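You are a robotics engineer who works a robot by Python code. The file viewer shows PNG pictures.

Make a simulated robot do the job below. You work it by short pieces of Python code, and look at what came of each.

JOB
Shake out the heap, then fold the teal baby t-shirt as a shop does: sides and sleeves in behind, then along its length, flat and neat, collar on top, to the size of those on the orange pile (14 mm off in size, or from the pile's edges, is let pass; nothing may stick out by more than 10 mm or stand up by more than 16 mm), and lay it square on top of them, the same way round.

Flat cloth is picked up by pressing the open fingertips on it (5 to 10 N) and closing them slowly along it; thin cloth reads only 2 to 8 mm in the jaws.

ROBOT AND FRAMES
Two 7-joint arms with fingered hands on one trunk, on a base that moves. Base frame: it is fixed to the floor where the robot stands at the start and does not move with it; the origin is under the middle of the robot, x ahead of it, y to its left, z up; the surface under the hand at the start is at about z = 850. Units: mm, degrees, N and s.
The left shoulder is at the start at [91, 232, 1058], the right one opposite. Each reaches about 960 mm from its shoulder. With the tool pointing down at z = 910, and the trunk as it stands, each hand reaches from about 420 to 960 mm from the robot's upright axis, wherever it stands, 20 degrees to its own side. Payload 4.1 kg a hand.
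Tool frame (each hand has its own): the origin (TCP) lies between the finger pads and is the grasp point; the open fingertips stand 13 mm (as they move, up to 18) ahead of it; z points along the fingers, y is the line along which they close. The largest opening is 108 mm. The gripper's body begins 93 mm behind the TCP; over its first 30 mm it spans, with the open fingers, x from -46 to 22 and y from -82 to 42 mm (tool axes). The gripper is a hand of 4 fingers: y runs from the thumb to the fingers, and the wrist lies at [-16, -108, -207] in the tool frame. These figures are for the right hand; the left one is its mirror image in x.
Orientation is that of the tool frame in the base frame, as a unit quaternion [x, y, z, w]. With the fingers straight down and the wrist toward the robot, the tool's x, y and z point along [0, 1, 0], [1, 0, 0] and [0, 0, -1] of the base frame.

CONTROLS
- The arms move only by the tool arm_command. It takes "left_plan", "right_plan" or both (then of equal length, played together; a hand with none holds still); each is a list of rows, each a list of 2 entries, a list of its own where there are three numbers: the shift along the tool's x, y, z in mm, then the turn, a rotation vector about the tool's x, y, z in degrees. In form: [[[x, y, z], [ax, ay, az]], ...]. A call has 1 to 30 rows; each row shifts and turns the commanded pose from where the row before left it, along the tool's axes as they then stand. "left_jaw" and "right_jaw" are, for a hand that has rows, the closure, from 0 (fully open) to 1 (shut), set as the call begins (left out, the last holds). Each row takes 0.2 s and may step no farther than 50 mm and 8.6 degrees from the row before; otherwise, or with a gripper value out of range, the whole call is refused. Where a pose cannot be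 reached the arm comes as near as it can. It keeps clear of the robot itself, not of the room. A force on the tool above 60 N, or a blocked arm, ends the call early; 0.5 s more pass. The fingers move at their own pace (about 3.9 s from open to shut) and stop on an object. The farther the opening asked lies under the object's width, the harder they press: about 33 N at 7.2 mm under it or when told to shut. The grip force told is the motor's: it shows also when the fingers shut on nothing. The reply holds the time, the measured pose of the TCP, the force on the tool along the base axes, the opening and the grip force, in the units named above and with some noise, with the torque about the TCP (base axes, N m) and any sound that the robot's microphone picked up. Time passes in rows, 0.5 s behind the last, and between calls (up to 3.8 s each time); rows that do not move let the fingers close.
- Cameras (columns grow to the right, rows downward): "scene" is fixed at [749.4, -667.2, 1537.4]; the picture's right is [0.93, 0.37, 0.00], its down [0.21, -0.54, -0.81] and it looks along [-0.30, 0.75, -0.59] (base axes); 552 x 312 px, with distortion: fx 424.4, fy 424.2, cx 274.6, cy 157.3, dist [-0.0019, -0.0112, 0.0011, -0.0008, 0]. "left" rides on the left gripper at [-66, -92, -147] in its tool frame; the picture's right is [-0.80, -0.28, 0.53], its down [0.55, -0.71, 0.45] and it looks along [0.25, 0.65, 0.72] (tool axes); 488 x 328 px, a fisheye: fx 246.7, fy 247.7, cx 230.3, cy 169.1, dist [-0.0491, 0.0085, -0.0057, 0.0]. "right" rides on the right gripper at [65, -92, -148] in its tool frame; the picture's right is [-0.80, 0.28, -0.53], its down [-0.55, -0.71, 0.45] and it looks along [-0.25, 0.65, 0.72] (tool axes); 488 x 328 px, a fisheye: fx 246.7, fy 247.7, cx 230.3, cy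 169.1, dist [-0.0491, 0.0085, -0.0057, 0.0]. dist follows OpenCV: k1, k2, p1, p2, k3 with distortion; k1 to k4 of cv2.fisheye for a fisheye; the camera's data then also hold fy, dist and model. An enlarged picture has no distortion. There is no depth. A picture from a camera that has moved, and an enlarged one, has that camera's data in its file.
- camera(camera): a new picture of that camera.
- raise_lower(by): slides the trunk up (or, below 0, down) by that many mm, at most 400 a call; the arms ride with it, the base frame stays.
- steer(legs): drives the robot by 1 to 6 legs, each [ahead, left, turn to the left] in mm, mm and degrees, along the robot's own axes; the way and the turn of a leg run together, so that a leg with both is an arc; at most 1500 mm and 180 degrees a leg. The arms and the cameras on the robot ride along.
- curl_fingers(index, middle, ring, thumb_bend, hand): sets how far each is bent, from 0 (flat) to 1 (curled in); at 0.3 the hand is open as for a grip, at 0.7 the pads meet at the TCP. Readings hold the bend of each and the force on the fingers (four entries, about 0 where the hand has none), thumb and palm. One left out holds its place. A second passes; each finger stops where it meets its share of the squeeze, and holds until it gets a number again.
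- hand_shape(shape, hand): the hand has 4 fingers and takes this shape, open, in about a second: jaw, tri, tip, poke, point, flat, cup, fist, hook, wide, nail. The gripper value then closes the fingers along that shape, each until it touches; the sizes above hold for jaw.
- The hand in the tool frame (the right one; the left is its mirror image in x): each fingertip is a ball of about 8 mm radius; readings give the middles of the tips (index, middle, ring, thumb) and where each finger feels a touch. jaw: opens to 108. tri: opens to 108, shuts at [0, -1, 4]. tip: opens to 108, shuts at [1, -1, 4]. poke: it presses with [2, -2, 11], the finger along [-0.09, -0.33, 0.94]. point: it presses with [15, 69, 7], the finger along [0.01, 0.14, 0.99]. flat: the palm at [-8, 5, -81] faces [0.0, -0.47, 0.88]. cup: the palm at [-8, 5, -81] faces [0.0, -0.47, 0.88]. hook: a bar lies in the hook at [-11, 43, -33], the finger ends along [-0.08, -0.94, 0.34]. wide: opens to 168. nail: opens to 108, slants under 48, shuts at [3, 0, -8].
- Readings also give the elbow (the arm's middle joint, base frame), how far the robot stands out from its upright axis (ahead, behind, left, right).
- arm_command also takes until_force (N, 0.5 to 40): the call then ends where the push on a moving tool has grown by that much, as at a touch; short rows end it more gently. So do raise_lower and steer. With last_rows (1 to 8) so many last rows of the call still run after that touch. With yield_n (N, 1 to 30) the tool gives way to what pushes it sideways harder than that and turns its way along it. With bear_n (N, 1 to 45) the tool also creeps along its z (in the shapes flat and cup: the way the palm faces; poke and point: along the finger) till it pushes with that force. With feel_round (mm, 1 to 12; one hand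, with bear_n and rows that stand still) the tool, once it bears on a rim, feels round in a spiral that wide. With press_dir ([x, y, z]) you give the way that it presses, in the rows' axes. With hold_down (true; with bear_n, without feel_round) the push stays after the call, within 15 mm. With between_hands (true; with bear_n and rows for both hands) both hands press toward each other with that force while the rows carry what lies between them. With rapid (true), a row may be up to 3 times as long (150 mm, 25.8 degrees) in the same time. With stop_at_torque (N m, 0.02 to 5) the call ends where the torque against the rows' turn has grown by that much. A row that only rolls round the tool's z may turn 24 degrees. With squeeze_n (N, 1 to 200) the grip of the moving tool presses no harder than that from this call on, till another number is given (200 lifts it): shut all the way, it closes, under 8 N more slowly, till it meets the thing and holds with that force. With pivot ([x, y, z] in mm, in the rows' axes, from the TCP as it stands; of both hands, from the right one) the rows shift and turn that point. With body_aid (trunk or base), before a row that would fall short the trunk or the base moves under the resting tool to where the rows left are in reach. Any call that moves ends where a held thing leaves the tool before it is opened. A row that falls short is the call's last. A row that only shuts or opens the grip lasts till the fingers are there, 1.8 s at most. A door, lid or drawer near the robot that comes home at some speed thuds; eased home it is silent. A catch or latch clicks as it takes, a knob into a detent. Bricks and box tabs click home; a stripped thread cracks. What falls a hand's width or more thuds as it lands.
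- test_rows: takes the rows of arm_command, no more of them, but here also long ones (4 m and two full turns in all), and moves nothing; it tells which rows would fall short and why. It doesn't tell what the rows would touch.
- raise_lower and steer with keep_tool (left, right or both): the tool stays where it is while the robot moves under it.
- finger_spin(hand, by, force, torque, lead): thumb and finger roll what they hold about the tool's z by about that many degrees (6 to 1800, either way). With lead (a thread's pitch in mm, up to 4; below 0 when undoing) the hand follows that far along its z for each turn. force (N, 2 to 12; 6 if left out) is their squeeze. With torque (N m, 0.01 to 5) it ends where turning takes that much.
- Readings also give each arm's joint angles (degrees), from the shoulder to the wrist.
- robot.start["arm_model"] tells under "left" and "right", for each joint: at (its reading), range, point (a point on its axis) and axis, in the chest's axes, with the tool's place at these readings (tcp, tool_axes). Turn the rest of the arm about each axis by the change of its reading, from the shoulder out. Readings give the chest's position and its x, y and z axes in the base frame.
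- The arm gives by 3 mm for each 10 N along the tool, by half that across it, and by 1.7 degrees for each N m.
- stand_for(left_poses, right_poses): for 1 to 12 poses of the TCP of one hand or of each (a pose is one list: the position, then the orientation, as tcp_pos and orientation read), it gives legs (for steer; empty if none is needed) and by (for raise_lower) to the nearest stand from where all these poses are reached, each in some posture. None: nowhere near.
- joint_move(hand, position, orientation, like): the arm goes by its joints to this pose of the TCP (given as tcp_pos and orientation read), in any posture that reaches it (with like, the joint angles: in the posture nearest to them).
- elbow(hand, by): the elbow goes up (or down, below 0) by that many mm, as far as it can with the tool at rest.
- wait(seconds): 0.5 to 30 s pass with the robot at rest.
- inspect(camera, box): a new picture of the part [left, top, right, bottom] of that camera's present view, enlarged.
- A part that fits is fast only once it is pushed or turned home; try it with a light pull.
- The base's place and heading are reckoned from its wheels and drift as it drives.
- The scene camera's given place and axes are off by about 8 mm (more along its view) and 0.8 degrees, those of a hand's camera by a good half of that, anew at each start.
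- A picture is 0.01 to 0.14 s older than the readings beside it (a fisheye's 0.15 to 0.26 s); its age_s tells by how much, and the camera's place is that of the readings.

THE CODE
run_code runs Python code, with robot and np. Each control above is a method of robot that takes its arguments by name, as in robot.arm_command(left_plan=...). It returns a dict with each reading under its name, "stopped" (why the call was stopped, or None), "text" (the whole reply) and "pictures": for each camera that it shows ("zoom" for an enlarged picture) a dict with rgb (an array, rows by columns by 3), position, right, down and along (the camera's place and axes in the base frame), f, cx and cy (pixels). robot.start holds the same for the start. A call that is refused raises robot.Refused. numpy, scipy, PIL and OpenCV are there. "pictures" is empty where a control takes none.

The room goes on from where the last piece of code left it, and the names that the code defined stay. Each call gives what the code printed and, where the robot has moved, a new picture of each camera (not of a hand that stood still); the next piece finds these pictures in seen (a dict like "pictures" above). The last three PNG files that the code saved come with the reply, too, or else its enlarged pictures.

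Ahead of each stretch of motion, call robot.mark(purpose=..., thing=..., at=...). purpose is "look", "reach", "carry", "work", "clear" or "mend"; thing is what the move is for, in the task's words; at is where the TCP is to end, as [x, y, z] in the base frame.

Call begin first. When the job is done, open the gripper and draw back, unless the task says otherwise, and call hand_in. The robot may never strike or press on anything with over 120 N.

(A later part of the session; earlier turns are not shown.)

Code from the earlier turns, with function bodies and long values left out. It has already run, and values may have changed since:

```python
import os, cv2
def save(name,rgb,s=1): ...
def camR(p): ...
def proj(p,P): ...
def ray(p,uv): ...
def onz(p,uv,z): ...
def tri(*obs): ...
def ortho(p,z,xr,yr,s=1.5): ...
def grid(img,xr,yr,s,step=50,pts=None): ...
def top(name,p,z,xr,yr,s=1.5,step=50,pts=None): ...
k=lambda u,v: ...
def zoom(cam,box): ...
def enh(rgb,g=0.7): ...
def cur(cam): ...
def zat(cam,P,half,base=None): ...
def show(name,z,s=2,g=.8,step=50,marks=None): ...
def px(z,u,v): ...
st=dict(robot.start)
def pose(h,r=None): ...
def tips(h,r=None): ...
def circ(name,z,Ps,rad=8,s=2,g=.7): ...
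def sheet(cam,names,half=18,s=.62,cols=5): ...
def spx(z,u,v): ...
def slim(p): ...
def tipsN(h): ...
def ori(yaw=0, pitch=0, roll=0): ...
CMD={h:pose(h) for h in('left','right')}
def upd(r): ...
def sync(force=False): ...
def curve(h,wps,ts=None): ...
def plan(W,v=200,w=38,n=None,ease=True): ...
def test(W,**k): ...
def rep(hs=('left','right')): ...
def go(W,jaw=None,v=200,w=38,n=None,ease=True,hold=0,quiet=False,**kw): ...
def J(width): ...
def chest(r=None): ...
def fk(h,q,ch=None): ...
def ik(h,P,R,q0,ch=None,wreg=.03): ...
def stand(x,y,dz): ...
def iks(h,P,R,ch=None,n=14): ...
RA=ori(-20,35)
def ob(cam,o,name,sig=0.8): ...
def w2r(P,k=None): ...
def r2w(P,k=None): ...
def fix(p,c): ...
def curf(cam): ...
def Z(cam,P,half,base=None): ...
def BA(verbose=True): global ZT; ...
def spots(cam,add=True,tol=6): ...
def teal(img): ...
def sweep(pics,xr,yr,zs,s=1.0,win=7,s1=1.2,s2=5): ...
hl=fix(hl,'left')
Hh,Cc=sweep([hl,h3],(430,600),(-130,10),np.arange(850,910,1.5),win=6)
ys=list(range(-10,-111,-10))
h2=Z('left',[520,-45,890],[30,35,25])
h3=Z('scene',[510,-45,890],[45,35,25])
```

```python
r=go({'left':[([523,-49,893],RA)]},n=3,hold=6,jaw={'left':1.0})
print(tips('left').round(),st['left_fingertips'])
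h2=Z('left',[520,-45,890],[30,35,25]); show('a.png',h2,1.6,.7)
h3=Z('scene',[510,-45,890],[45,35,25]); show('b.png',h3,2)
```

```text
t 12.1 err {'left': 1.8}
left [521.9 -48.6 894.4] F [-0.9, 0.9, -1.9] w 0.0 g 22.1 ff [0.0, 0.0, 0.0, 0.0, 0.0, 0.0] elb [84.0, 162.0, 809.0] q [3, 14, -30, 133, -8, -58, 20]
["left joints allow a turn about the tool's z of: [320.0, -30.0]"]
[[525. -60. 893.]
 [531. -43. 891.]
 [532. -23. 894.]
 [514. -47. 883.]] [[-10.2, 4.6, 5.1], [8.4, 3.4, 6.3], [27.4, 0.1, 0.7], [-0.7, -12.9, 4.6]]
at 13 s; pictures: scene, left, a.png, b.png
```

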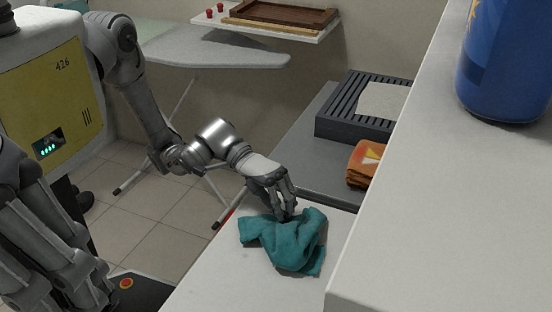

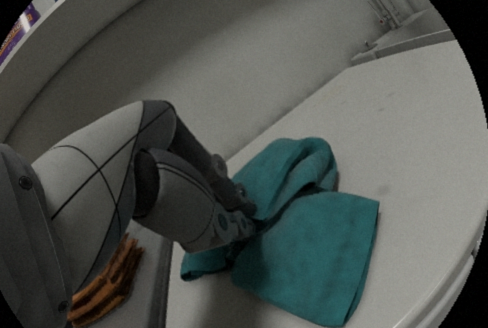

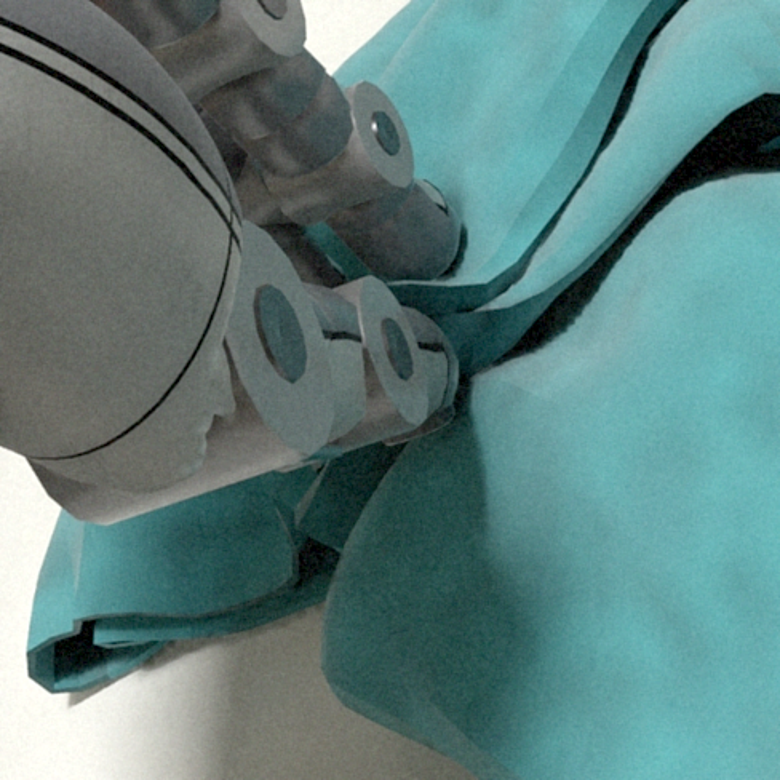

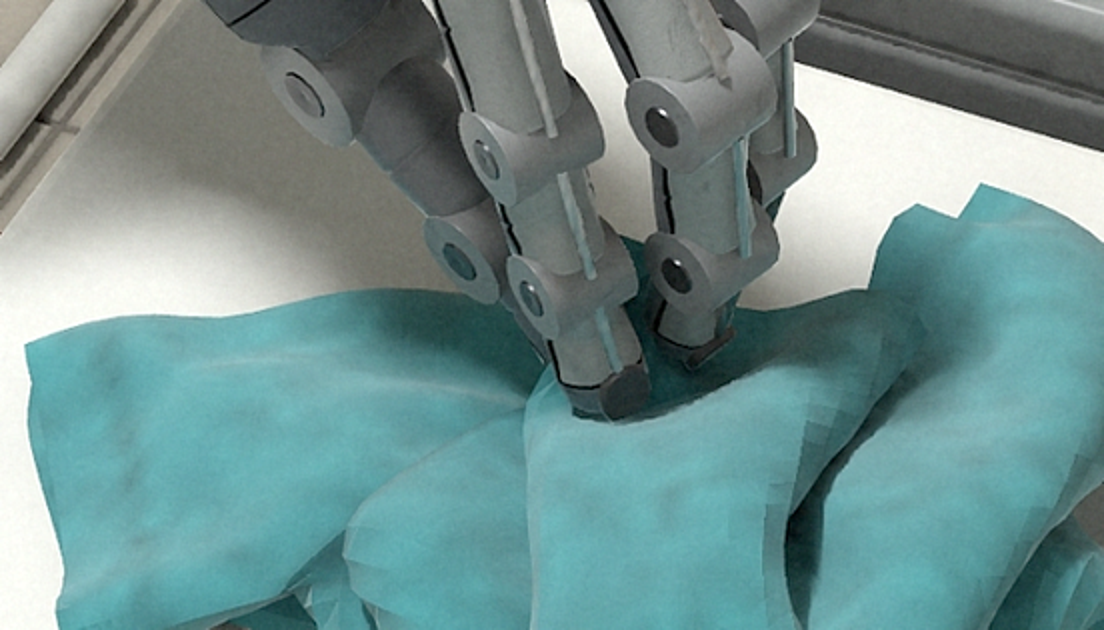

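```python
robot.mark(purpose='work',thing='teal t-shirt: lift the heap by its hem corner',at=[540,-110,1260])
r=go({'left':[([524,-55,930],RA),([528,-68,985],ori(-32,33))]},v=110)
print(st['left_fingertips'])
h3=Z('scene',[530,-60,930],[90,80,60]); show('b.png',h3,2)
```

```text
t 14.3 err {'left': 2.0}
left [526.5 -67.8 986.3] F [-0.1, 1.5, -3.0] w 0.0 g 33.2 ff [0.0, 0.0, 0.0, 0.0, 0.1, 0.0] elb [191.0, 201.0, 847.0] q [18, 21, -26, 140, 14, -74, 19]
["left joints allow a turn about the tool's z of: [310.0, -50.0]"]
[[-10.1, 2.4, 4.2], [10.1, 3.8, 6.6], [26.7, -0.1, -0.2], [-1.5, -10.1, 4.5]]
at 14 s; pictures: scene, left, b.png
```

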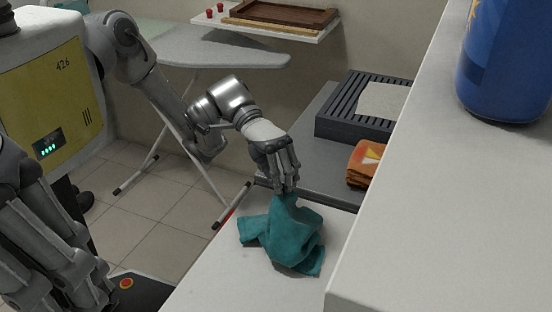

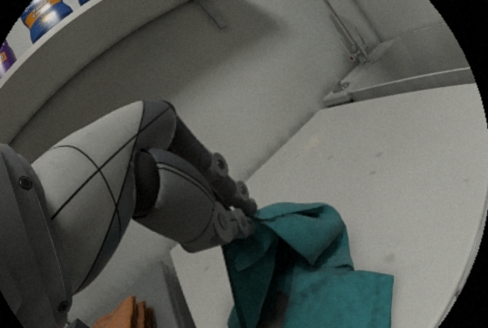

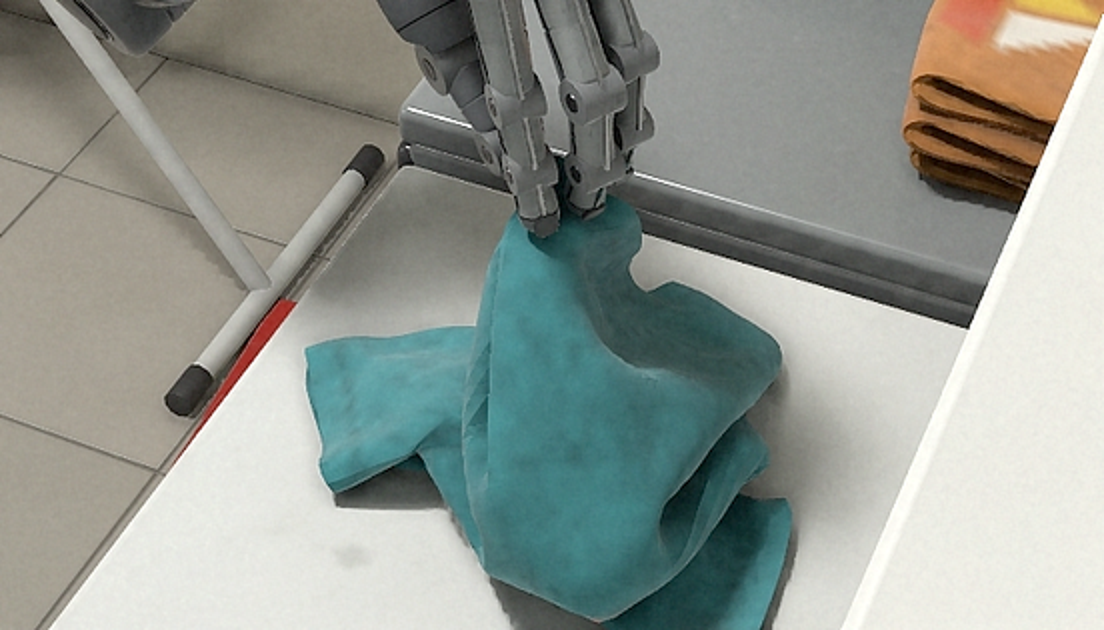

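```python
W={'left':[([530,-100,1130],ori(-58,33)),([530,-110,1285],ori(-80,35))]}
test(W)
r=go(W,v=170)
r=upd(robot.wait(seconds=1.0))
h3=Z('scene',[530,-110,1080],[90,110,220]); show('b.png',h3,2.2)
h4=Z('left',[530,-110,1080],[90,110,200]); show('a.png',h4,2,.7)
```

```text
9 rows: every row is in reach
left fingertips at the last pose, as now bent (base frame): [[519.0, -116.0, 1284.0], [539.0, -114.0, 1283.0], [555.0, -106.0, 1286.0], [526.0, -105.0, 1277.0]]
t 20.9 err {'left': 2.2}
left [ 528.6 -110.6 1286.6] F [0.2, 2.0, -1.6] w 0.0 g 32.6 ff [0.1, 0.1, 0.0, 0.0, 0.0, 0.0] elb [400.0, 229.0, 1096.0] q [63, 34, -3, 117, 94, -81, 2]
["left joints allow a turn about the tool's z of: [170.0, -210.0]"]
at 22 s; pictures: scene, left, b.png, a.png
```

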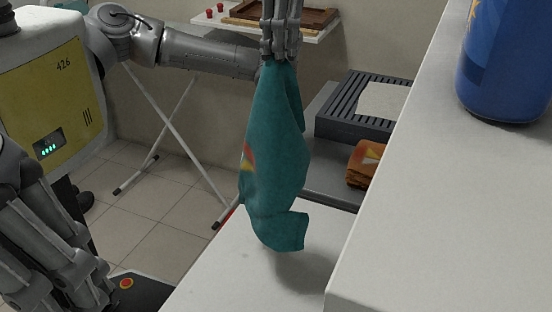

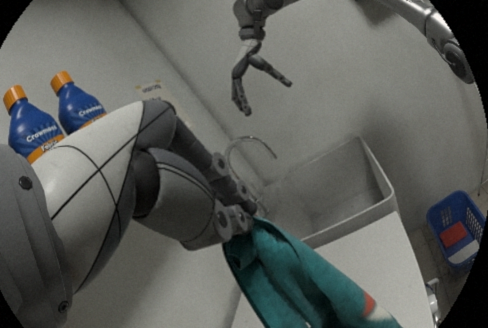

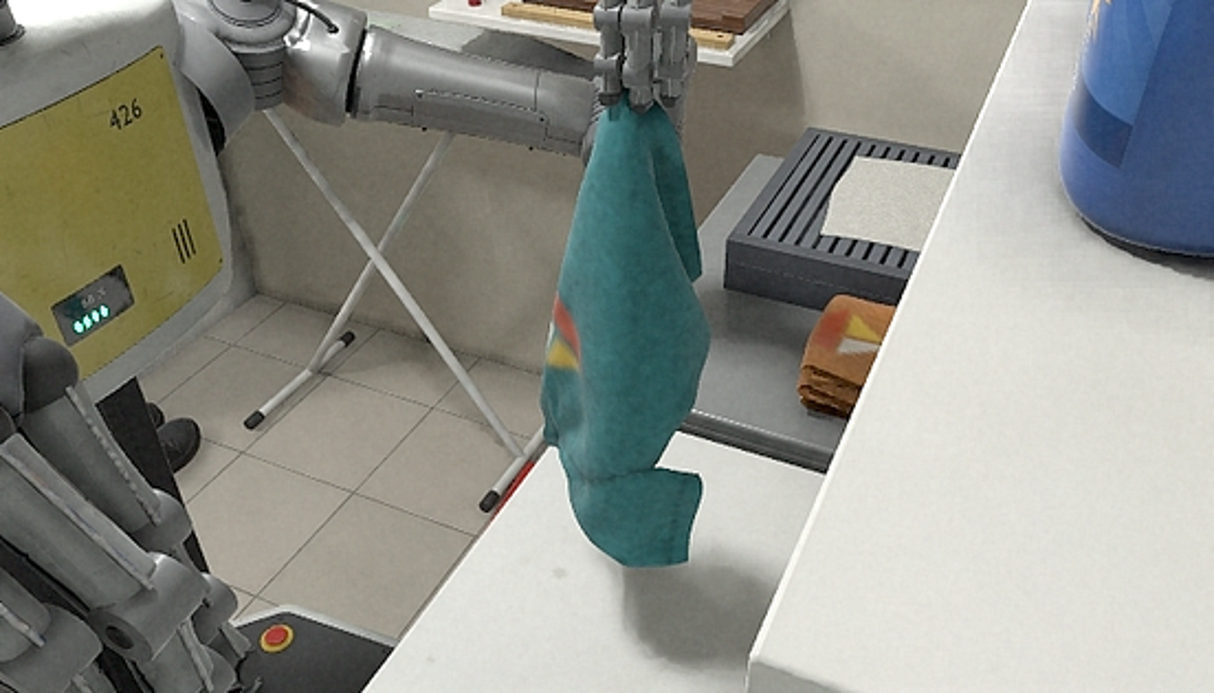

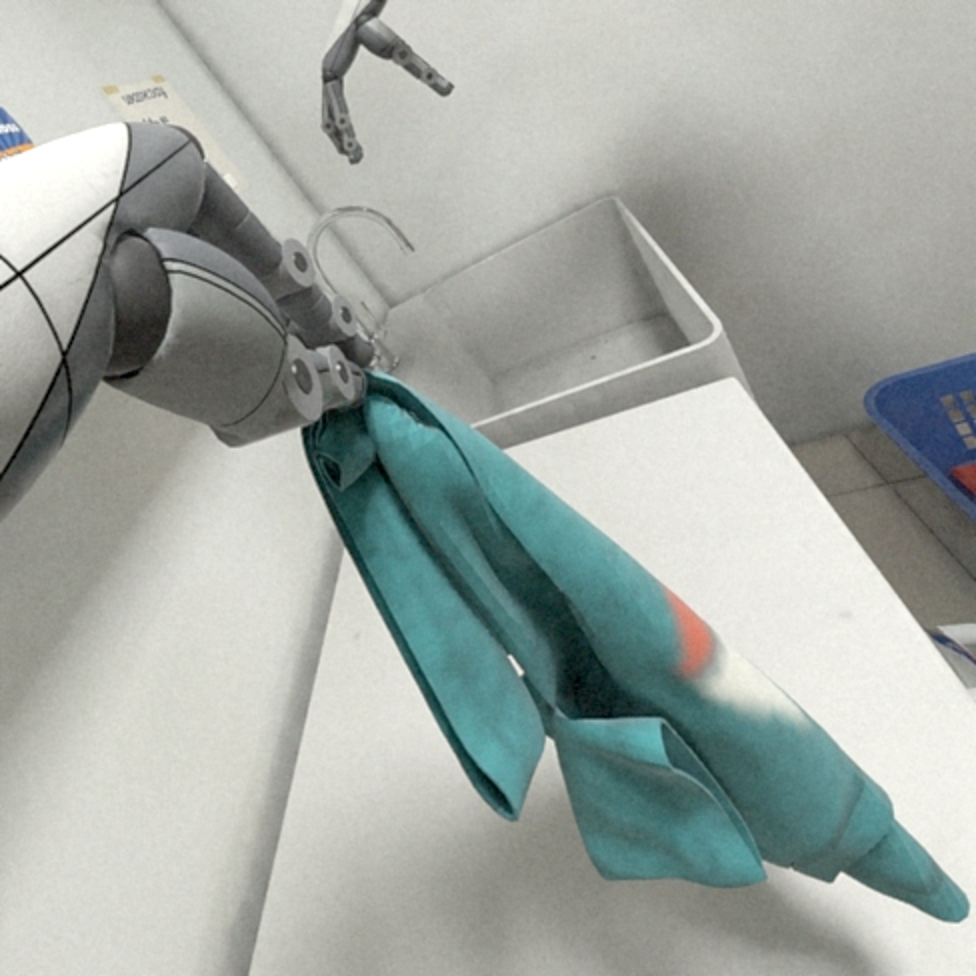

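```python
for n,o in dict(cuff=(px(h3,548,443),px(h4,765,880)),B=(px(h3,692,281),px(h4,515,820)),low=(px(h3,688,562),px(h4,962,918)),hull=(px(h3,560,300),px(h4,668,590))).items(): print(n,tri(*o))
g1=Z('left',[510,-70,1020],[60,60,70]); show('a.png',g1,2,.6)
g2=Z('scene',[510,-90,1000],[70,70,90]); show('b.png',g2,2,.7)
```

```text
cuff (array([ 484.9, -102.6,  975.5]), [29.5, 29.5])
B (array([ 558.3,  -54.9, 1117.9]), [0.6, 0.6])
low (array([ 512.9, -103.1,  849.2]), [62.3, 62.3])
hull (array([ 478.3, -118.8, 1123.2]), [0.9, 0.9])
at 27 s; pictures: a.png, b.png
```

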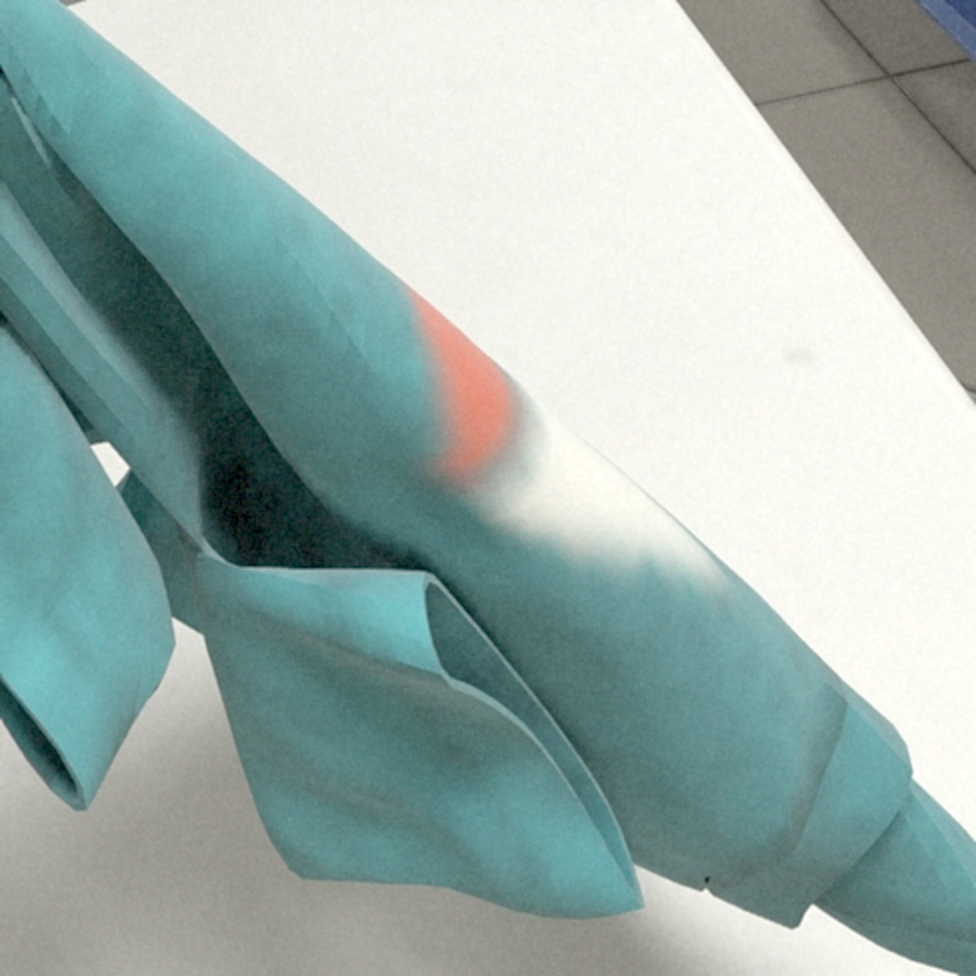

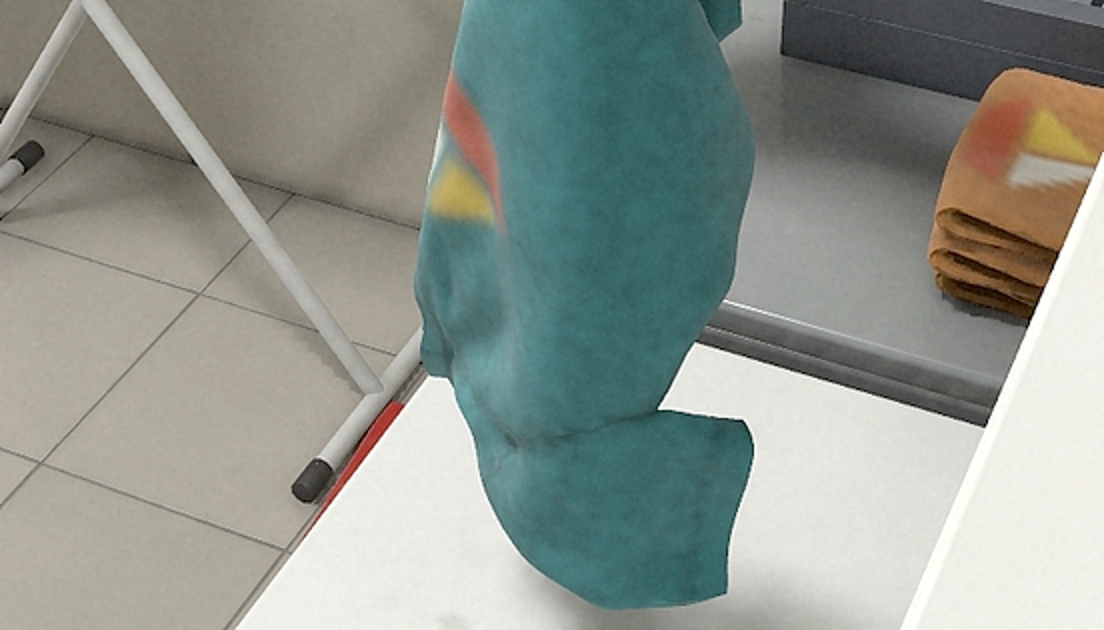

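```python
pL=pose('left')[0]
for n,uv in dict(cufftop=(640,908),cuffbot=(428,575),sh=(303,877),pit=(205,545),collar=(795,925)).items():
    print(n,[ (onz(*px(g1,*uv),z).round().tolist(),int(np.linalg.norm(onz(*px(g1,*uv),z)-pL))) for z in (1130,1100,1070,1040,1010)])
for P,yaw,pit in [([600,-170,1285],0,20),([600,-170,1285],20,10),([600,-170,1285],40,0),([620,-150,1285],20,20),([560,-170,1285],30,10)]:
    print(P,yaw,pit,end=' '); test({'left':[(P,ori(yaw,pit))]})
```

```text
cufftop [([480.0, -38.0, 1130.0], 179), ([486.0, -48.0, 1100.0], 201), ([491.0, -58.0, 1070.0], 225), ([496.0, -68.0, 1040.0], 252), ([502.0, -79.0, 1010.0], 279)]
cuffbot [([491.0, -74.0, 1130.0], 164), ([498.0, -89.0, 1100.0], 190), ([505.0, -104.0, 1070.0], 217), ([512.0, -119.0, 1040.0], 247), ([519.0, -134.0, 1010.0], 277)]
sh [([521.0, -41.0, 1130.0], 171), ([532.0, -51.0, 1100.0], 195), ([543.0, -62.0, 1070.0], 222), ([554.0, -72.0, 1040.0], 250), ([564.0, -83.0, 1010.0], 280)]
pit [([526.0, -82.0, 1130.0], 159), ([537.0, -98.0, 1100.0], 187), ([549.0, -114.0, 1070.0], 217), ([560.0, -130.0, 1040.0], 249), ([572.0, -146.0, 1010.0], 282)]
collar [([465.0, -36.0, 1130.0], 184), ([468.0, -46.0, 1100.0], 206), ([471.0, -57.0, 1070.0], 230), ([475.0, -67.0, 1040.0], 256), ([478.0, -77.0, 1010.0], 283)]
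[600, -170, 1285] 0 20 12 rows: every row is in reach
left fingertips at the last pose, as now bent (base frame): [[602.0, -181.0, 1282.0], [603.0, -161.0, 1281.0], [598.0, -144.0, 1286.0], [593.0, -172.0, 1281.0]]
[600, -170, 1285] 20 10 15 rows: every row is in reach
left fingertips at the last pose, as now bent (base frame): [[605.0, -179.0, 1282.0], [598.0, -160.0, 1281.0], [589.0, -145.0, 1286.0], [593.0, -173.0, 1282.0]]
[600, -170, 1285] 40 0 18 rows: every row is in reach
left fingertips at the last pose, as now bent (base frame): [[606.0, -176.0, 1281.0], [594.0, -161.0, 1280.0], [580.0, -150.0, 1286.0], [594.0, -175.0, 1283.0]]
[620, -150, 1285] 20 20 15 rows: every row is in reach
left fingertips at the last pose, as now bent (base frame): [[626.0, -158.0, 1283.0], [619.0, -140.0, 1282.0], [609.0, -125.0, 1286.0], [614.0, -153.0, 1281.0]]
[560, -170, 1285] 30 10 16 rows: every row is in reach
left fingertips at the last pose, as now bent (base frame): [[566.0, -177.0, 1282.0], [556.0, -160.0, 1281.0], [545.0, -147.0, 1286.0], [554.0, -174.0, 1282.0]]
at 29 s; pictures: scene
```

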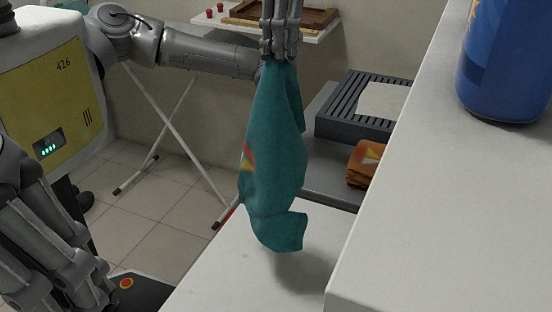

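```python
PR=np.array([580,-345,1120.]); RR=ori(15,0,60)
sol=[]
for q0 in ([45,45,-40,110,60,-50,20],[40,40,-20,110,100,-50,0],[50,60,-60,110,0,-30,0],[40,30,-30,110,20,-30,-40]):
    q,e,mg=ik('right',PR,RR,q0,wreg=.01); sol.append(q); print(q.round(),round(e,1),round(mg),fk('right',q)[2][3].round())
q0=np.array(st['right_joint angles'])
for q1 in sol[:2]:
  print('path')
  for t in np.linspace(0,1,7):
    p,R,pts=fk('right',q0+(q1-q0)*t); print(p.round(),pts[3].round(),pts[5].round())
```

```text
[ 36.  59. -10. 115.  99. -60.  52.] 0.0 29 [ 250. -692. 1053.]
[ 36.  60. -11. 115. 100. -59.  52.] 0.0 29 [ 249. -695. 1059.]
[ 37.  62. -13. 115. 101. -56.  51.] 0.0 29 [ 246. -702. 1070.]
[ 35.  52.  -4. 115.  95. -67.  53.] 0.0 29 [ 260. -669. 1021.]
path
[ 516. -556. 1308.] [  81. -661. 1454.] [ 407. -573. 1515.]
[ 512. -595. 1280.] [  69. -714. 1391.] [ 394. -645. 1476.]
[ 519. -606. 1237.] [  74. -751. 1317.] [ 397. -691. 1418.]
[ 536. -585. 1191.] [  99. -768. 1240.] [ 417. -705. 1353.]
[ 558. -531. 1152.] [ 139. -764. 1166.] [ 450. -686. 1291.]
[ 575. -449. 1127.] [ 192. -739. 1102.] [ 489. -634. 1241.]
[ 580. -345. 1120.] [ 250. -692. 1053.] [ 524. -554. 1209.]
path
[ 516. -556. 1308.] [  81. -661. 1454.] [ 407. -573. 1515.]
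[ 512. -595. 1280.] [  68. -713. 1391.] [ 394. -645. 1476.]
[ 520. -605. 1237.] [  74. -750. 1319.] [ 398. -690. 1418.]
[ 537. -584. 1192.] [  98. -768. 1243.] [ 417. -705. 1353.]
[ 558. -531. 1152.] [ 138. -765. 1170.] [ 450. -686. 1291.]
[ 576. -449. 1127.] [ 191. -740. 1107.] [ 489. -634. 1241.]
[ 580. -345. 1120.] [ 249. -695. 1059.] [ 524. -554. 1209.]
at 29 s; pictures: none, as the robot has not moved
```

```python
robot.mark(purpose='work',thing='teal t-shirt: turn its sleeve toward the right hand',at=[600,-165,1285])
r=go({'left':[([600,-165,1285],ori(22,12))]},w=36)
robot.mark(purpose='reach',thing='teal t-shirt, sleeve cuff',at=[565,-215,1070])
r=upd(robot.joint_move(hand='right',position=PR.tolist(),orientation=RR.as_quat().tolist(),like=sol[0].tolist())); print(r['stopped']); sync(); rep()
g1=Z('right',[580,-190,1070],[70,50,90]); show('a.png',g1,2,.6)
g2=Z('scene',[580,-190,1080],[70,50,80]); show('b.png',g2,2,.7)
g3=Z('left',[580,-190,1080],[60,60,60]); show('c.png',g3,2,.6)
```

```text
t 33.5 err {'left': 2.6}
left [ 597.7 -165.7 1286.1] F [0.8, 0.6, -2.9] w 0.0 g 33.0 ff [0.0, 0.0, 0.1, 0.0, 0.0, 0.0] elb [408.0, 121.0, 1365.0] q [109, 34, -64, 103, 67, -116, 103]
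["left joints allow a turn about the tool's z of: [170.0, -80.0]"]
None
left [ 598.  -166.2 1286.1] F [-0.1, 0.9, -3.5] w 0.0 g 32.9 ff [0.1, 0.0, 0.0, 0.0, 0.0, 0.0] elb [408.0, 120.0, 1365.0] q [109, 34, -64, 103, 67, -116, 103]
right [ 580.  -345.6 1120.8] F [0.7, -4.7, 1.2] w 108.0 g 0.1 ff [0.1, 0.0, 0.0, 0.0, 0.1, 0.1] elb [234.0, -723.0, 1123.0] q [41, 71, -22, 116, 108, -46, 49]
at 38 s; pictures: scene, right, left, a.png, b.png, c.png
```

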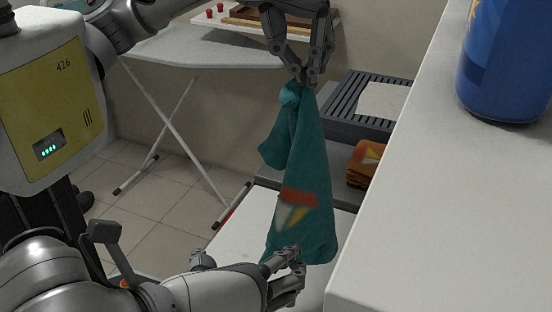

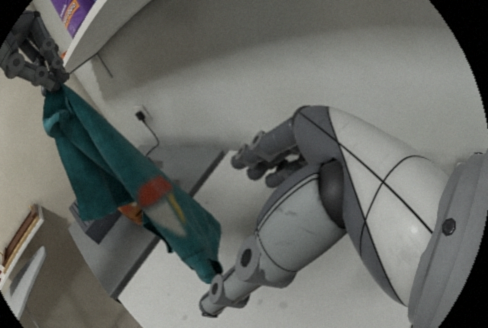

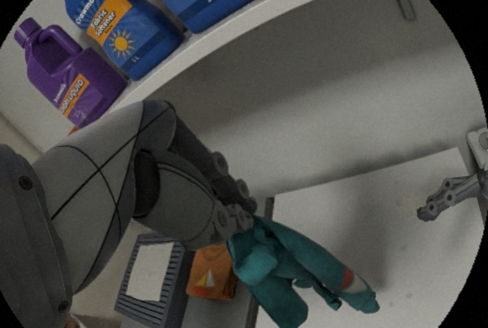

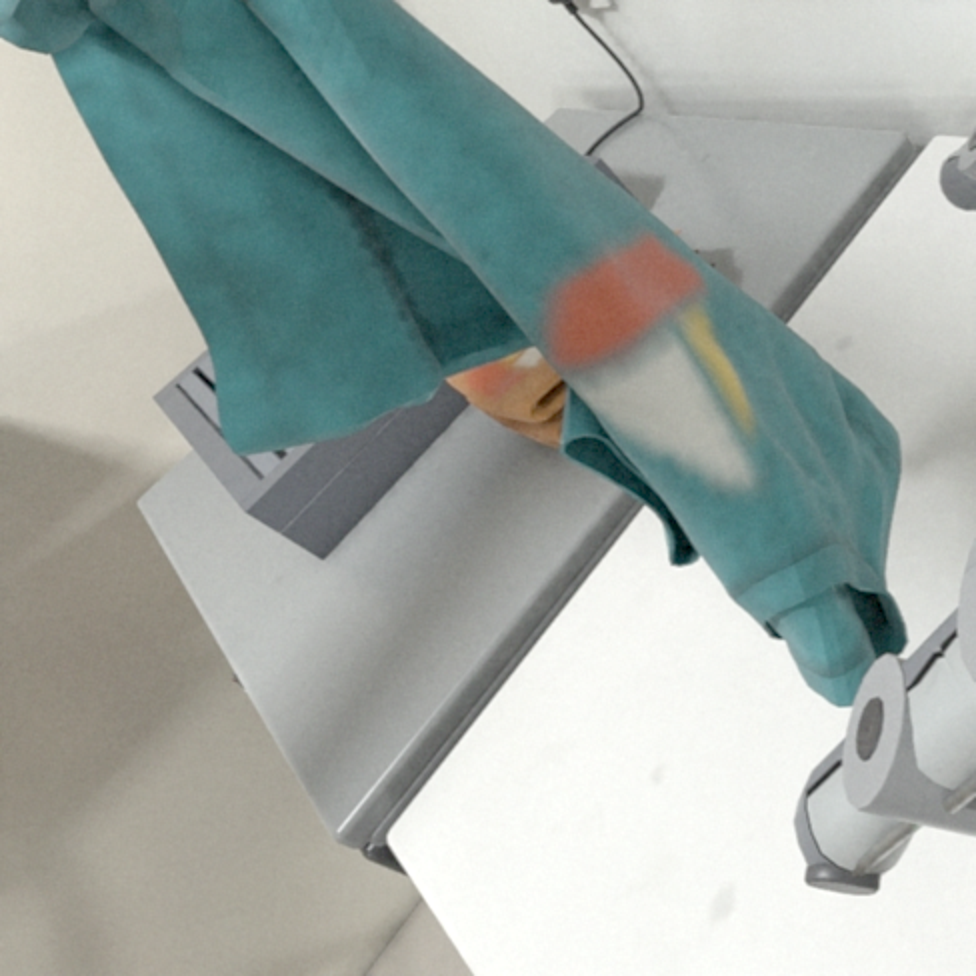

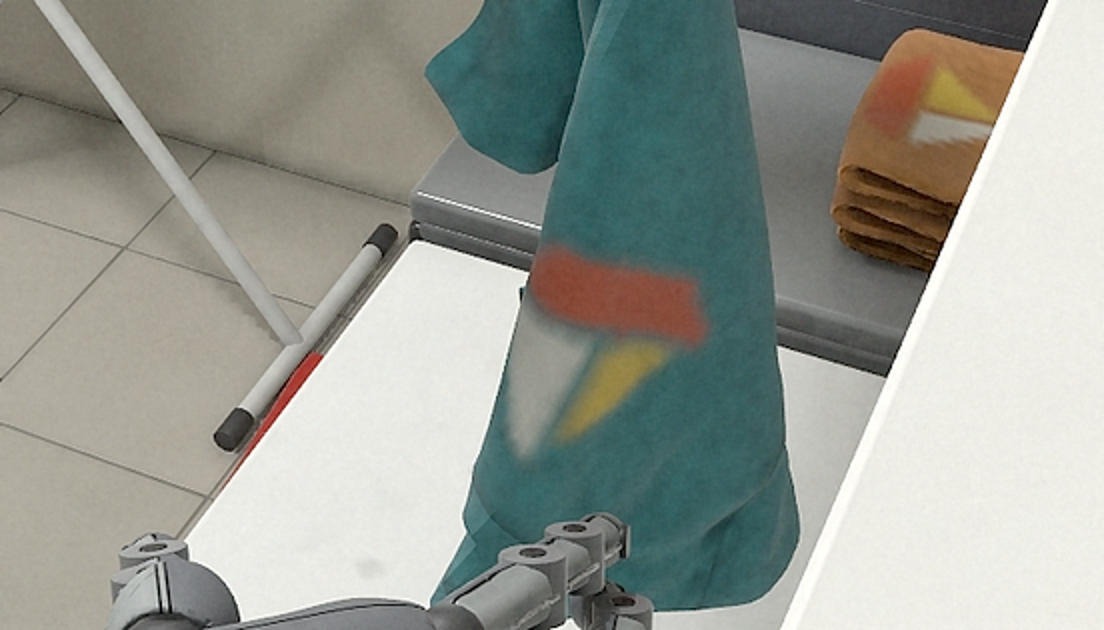

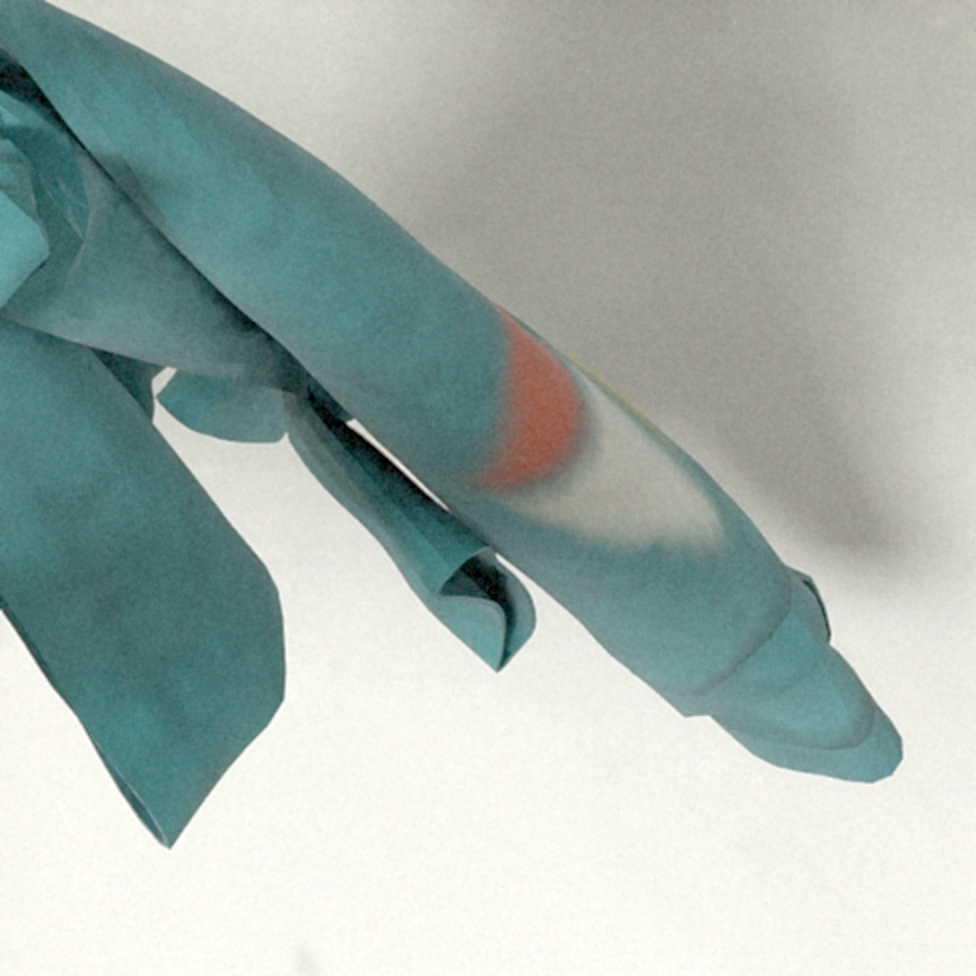

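```python
for n,o in dict(cuffunder=(px(g1,575,437),px(g3,487,548)),cufftop=(px(g1,680,565),px(g3,500,668)),B=(px(g1,240,452),px(g3,168,847),px(g2,425,72)),hullcorner=(px(g1,560,362),px(g3,480,485)),sailtip=(px(g1,750,487),px(g3,715,550),px(g2,525,462)),collar=(px(g1,770,635),px(g3,685,714)),collar2=(px(g1,845,705),px(g3,880,780))).items(): print(n,tri(*o))
k1=Z('right',[575,-180,1070],[25,30,40]); show('a.png',k1,2,.55)
k2=Z('left',[575,-180,1070],[30,40,30]); show('b.png',k2,2,.55)
```

```text
cuffunder (array([ 565.4, -195.5, 1083.9]), [1.6, 1.6])
cufftop (array([ 557.7, -176. , 1004.4]), [0.4, 0.4])
B (array([ 513.3, -148.4, 1134.6]), [0.7, 1.3, 1.9])
hullcorner (array([ 574.1, -201.4, 1106.9]), [1.1, 1.1])
sailtip (array([ 579.3, -228.2, 1042.8]), [1.6, 3.7, 2.4])
collar (array([ 554.6, -208.5,  981. ]), [0.1, 0.1])
collar2 (array([ 547.8, -241.2,  968.4]), [0.5, 0.5])
at 42 s; pictures: a.png, b.png
```

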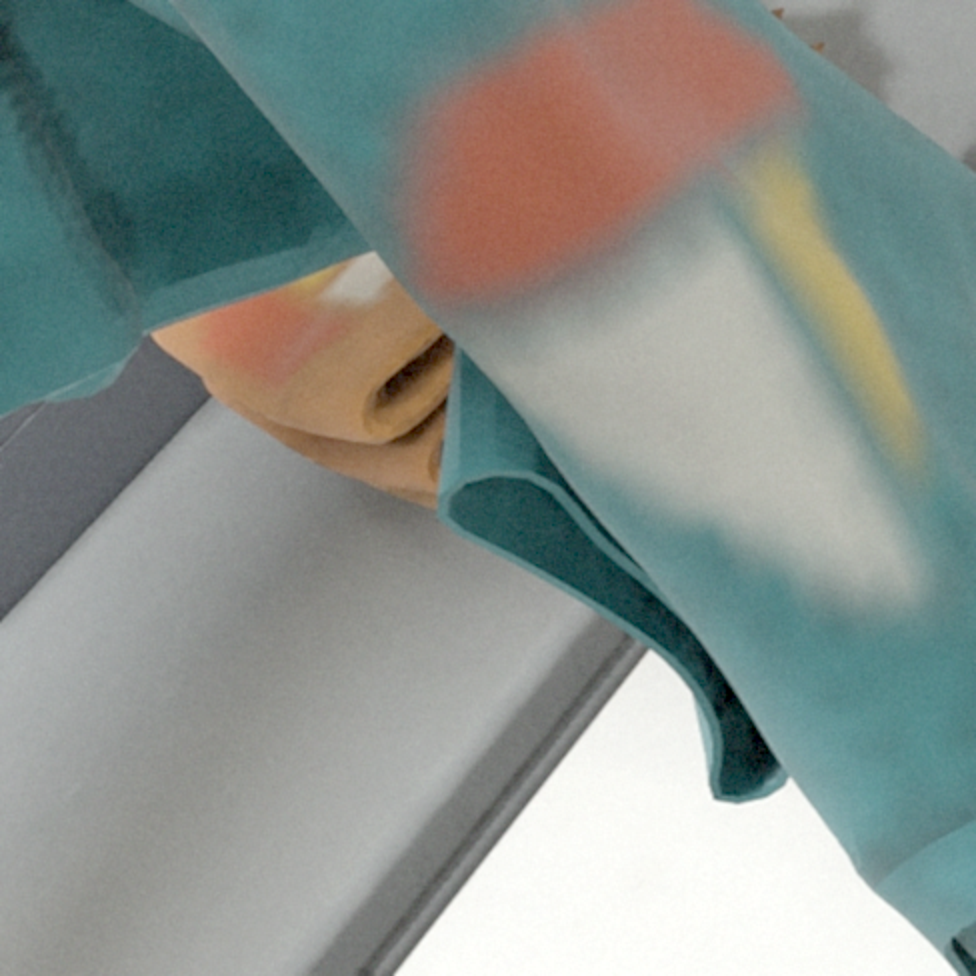

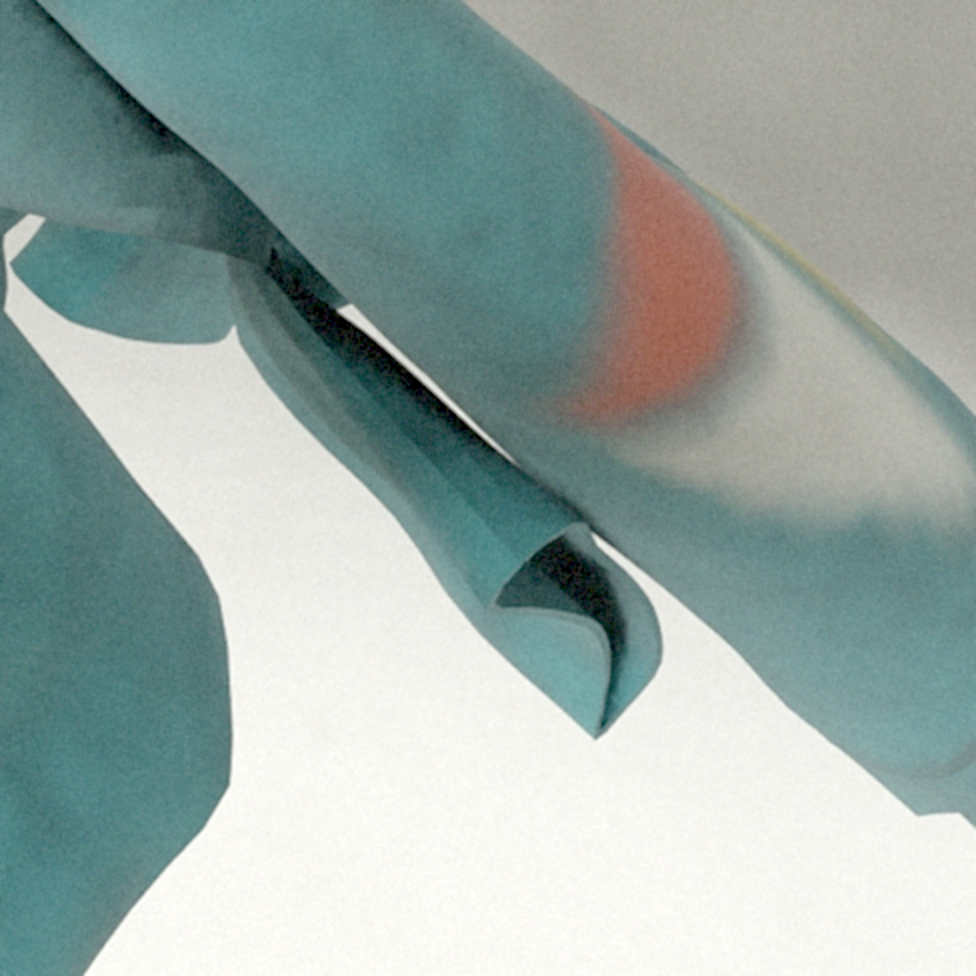

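```python
g3b=Z('left',[580,-190,1020],[70,70,10])
save('a.png',np.hstack([enh(top(None,g3b,1020,(500,660),(-260,-100),3.5,step=20),.6),enh(top(None,g3b,1075,(500,660),(-260,-100),3.5,step=20),.6)]))
print(g3b['position'],k1['position'])
print('back bend',tri(px(k1,700,690),px(k2,605,630)),'under',tri(px(k1,440,517),px(k2,495,605)),'under2',tri(px(k1,545,483),px(k2,583,523)),'low',tri(px(k1,720,797),px(k2,597,738)),'front',tri(px(k1,787,780),px(k2,660,660)))
for uv in [(455,345),(600,530),(720,680),(790,780),(860,870)]:
    print(uv,[ (k1['position']+ray(*px(k1,*uv))*(y-k1['position'][1])/ray(*px(k1,*uv))[1]).round().tolist() for y in(-215,-200)])
```

```text
[ 507.31290459 -269.96824219 1412.59472089] [ 518.18044292 -458.54163798 1250.81868349]
back bend (array([ 564.9, -184. , 1027.9]), [0.5, 0.5]) under (array([ 560. , -183.3, 1076.3]), [0.1, 0.1]) under2 (array([ 569. , -194. , 1074.5]), [0.1, 0.1]) low (array([ 556.5, -176.1, 1007.4]), [0.5, 0.5]) front (array([ 564.1, -185.7, 1007.5]), [1.3, 1.3])
(455, 345) [[569.0, -215.0, 1109.0], [573.0, -200.0, 1100.0]]
(600, 530) [[565.0, -215.0, 1079.0], [568.0, -200.0, 1068.0]]
(720, 680) [[562.0, -215.0, 1051.0], [564.0, -200.0, 1039.0]]
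(790, 780) [[558.0, -215.0, 1033.0], [561.0, -200.0, 1020.0]]
(860, 870) [[556.0, -215.0, 1015.0], [558.0, -200.0, 1000.0]]
at 45 s; pictures: a.png
```

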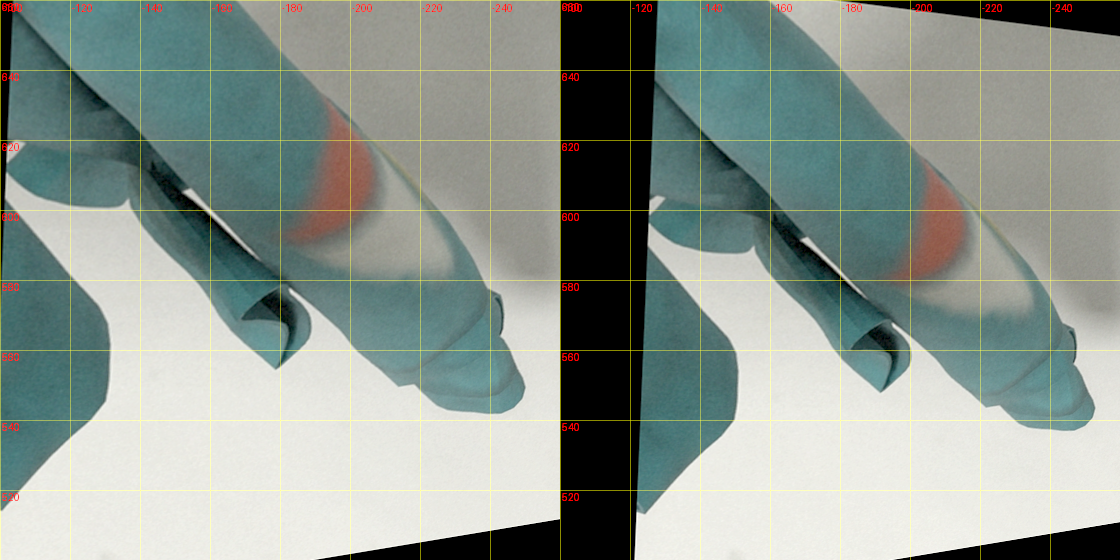

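```python
C0=np.array([562,-183,1030.]); ea=np.array([.72,.69,0]); el=np.array([.69,-.72,0])
def CS(a,l,z=0): return C0+a*ea+l*el+[0,0,z]
RS=ori(-52,0,72)
W={'right':[([500,-275,1070],ori(-28,0,68)),(CS(-55,-22,10),RS),(CS(-18,-14,2),RS)]}
test(W); test({'right':W['right']+[(CS(22,-4),RS)]})
```

```text
11 rows: right hand would fall short: row 6, 7, 8, 9, 10 (row 6: joint 4 at its end (1 is at the shoulder); short by 13.0 mm and 5.0 degrees; another posture of the arm reaches the last pose; with body_aid the robot looks for a place from which the rows are in reach)
right fingertips at the last pose, as now bent (base frame): [[582.0, -229.0, 1039.0], [578.0, -233.0, 1021.0], [570.0, -239.0, 1005.0], [501.0, -137.0, 1024.0]]
12 rows: right hand would fall short: row 6, 7, 8, 9, 10 (row 6: joint 4, 7 at its end (1 is at the shoulder); short by 13.0 mm and 5.0 degrees; another posture of the arm reaches the last pose; with body_aid the robot looks for a place from which the rows are in reach)
right fingertips at the last pose, as now bent (base frame): [[617.0, -208.0, 1037.0], [613.0, -213.0, 1018.0], [606.0, -218.0, 1003.0], [536.0, -117.0, 1022.0]]
at 45 s; pictures: scene
```

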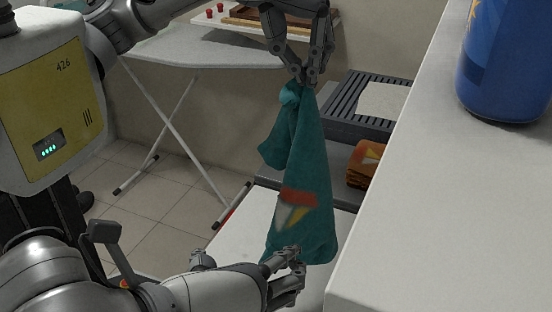

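```python
def chk(h,wps,q=None,ch=None):
    q=np.array(st[h+'_joint angles'] if q is None else q,float)
    for P,R in wps:
        q,e,mg=ik(h,np.array(P,float),R,q,ch); print('  ',h,np.round(P).astype(int),q.round().astype(int),'e',round(e,1),'mg',round(mg),'elb',fk(h,q,ch)[2][3].round())
    return q
for dx,dy,yw in[(45,20,-48),(45,40,-45)]:
    D=np.array([dx,dy,0]); RS=ori(yw,0,75)
    W={'right':[(np.array([520,-275,1070])+D,ori(-22,0,68)),(CS(-55,-22,10)+D,RS),(CS(-18,-14,2)+D,RS),(CS(22,-4)+D,RS)],'left':[(CMD['left'][0]+D*f,None) for f in(.8,1,1,1)]}
    test(W); q=chk('right',W['right'])
print('laydown')
for yw,pt,rl in[(0,0,0),(-30,0,0),(-45,-15,20),(-60,-25,10),(-90,-40,0)]:
    print(yw,pt,rl); chk('right',[([480,-150,1230],ori(yw,pt,rl)),([480,-250,1050],ori(yw,pt,rl)),([480,-360,865],ori(yw,pt,rl))],q)
chk('left',[([640,0,1200],ori(-40,20)),([720,-40,1100],ori(-60,20)),([730,-270,865],ori(-65,10))])
```

```text
12 rows: every row is in reach
left fingertips at the last pose, as now bent (base frame): [[651.0, -153.0, 1282.0], [643.0, -135.0, 1281.0], [633.0, -120.0, 1286.0], [638.0, -148.0, 1282.0]]
right fingertips at the last pose, as now bent (base frame): [[665.0, -185.0, 1037.0], [662.0, -189.0, 1019.0], [656.0, -195.0, 1002.0], [578.0, -99.0, 1022.0]]
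   right [ 565 -255 1070] [ 23  29 -20 138  20 -71 101] e 0.1 mg 6 elb [ 223. -556.  882.]
   right [ 552 -185 1040] [ 17   5 -40 129 -34 -76 116] e 0.0 mg 15 elb [ 178. -395.  821.]
   right [ 584 -165 1032] [ 20   4 -39 122 -34 -73 119] e 0.0 mg 22 elb [ 197. -387.  829.]
   right [ 620 -145 1030] [ 24   3 -38 115 -33 -71 122] e 0.0 mg 26 elb [ 224. -378.  841.]
12 rows: every row is in reach
left fingertips at the last pose, as now bent (base frame): [[651.0, -133.0, 1282.0], [643.0, -115.0, 1281.0], [633.0, -100.0, 1286.0], [639.0, -128.0, 1282.0]]
right fingertips at the last pose, as now bent (base frame): [[667.0, -163.0, 1037.0], [664.0, -167.0, 1018.0], [658.0, -173.0, 1002.0], [576.0, -81.0, 1022.0]]
   right [ 565 -235 1070] [ 24  26 -23 138  17 -72 101] e 0.1 mg 6 elb [ 232. -536.  877.]
   right [ 552 -165 1040] [ 18   4 -41 128 -33 -75 116] e 0.0 mg 16 elb [ 184. -393.  824.]
   right [ 584 -145 1032] [ 21   4 -40 121 -32 -72 119] e 0.0 mg 23 elb [ 204. -386.  832.]
   right [ 620 -125 1030] [ 25   3 -39 114 -32 -70 122] e 0.0 mg 26 elb [ 231. -377.  845.]
laydown
0 0 0
   right [ 480 -150 1230] [  57  -23  -20  122  -39 -115   12] e 105.4 mg 0 elb [ 315. -183.  991.]
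   right [ 480 -250 1050] [  33  -23  -16  132  -39 -115    0] e 45.7 mg 0 elb [ 232. -214.  895.]
   right [ 480 -360  865] [  13   -7   -7  132  -12 -108    4] e 0.1 mg 7 elb [ 154. -339.  818.]
-30 0 0
   right [ 480 -150 1230] [  58  -23  -23  113  -57 -115   26] e 113.8 mg 0 elb [ 315. -181.  994.]
   right [ 480 -250 1050] [  33  -23  -21  124  -56 -115   21] e 46.0 mg 0 elb [ 232. -212.  896.]
   right [ 480 -360  865] [  13  -12  -12  125  -36 -107   25] e 0.1 mg 8 elb [ 153. -301.  825.]
-45 -15 20
   right [ 480 -150 1230] [  52  -23  -21  126  -41 -115   57] e 124.0 mg 0 elb [ 300. -190.  968.]
   right [ 480 -250 1050] [  29  -23  -16  133  -41 -115   45] e 62.3 mg 0 elb [ 216. -218.  883.]
   right [ 480 -360  865] [  15  -11   -1  130  -16 -114   44] e 0.1 mg 1 elb [ 164. -313.  825.]
-60 -25 10
   right [ 480 -150 1230] [  51  -23  -20  123  -43 -115   67] e 162.8 mg 0 elb [ 298. -191.  964.]
   right [ 480 -250 1050] [  28  -23  -17  129  -46 -115   54] e 98.5 mg 0 elb [ 213. -219.  881.]
   right [ 480 -360  865] [  24  -23   11  121  -36 -115   39] e 15.9 mg 0 elb [ 198. -236.  865.]
-90 -40 0
   right [ 480 -150 1230] [  43  -23  -20  131  -23 -115  114] e 196.5 mg 0 elb [ 271. -202.  931.]
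   right [ 480 -250 1050] [  22  -23  -17  133  -36 -115   90] e 138.3 mg 0 elb [ 184. -224.  865.]
   right [ 480 -360  865] [  21  -23   12  120  -33 -115   69] e 61.4 mg 0 elb [ 186. -238.  859.]
   left [ 640    0 1200] [ 71  66 -43 117  75 -58  30] e 0.1 mg 27 elb [ 319.  365. 1217.]
   left [ 720  -40 1100] [ 67  50 -41  92  91 -56 -11] e 0.0 mg 52 elb [ 375.  296. 1147.]
   left [ 730 -270  865] [ 68  16 -59  64  75 -45 -13] e 0.0 mg 39 elb [ 421.   87. 1064.]
at 45 s; pictures: scene
```

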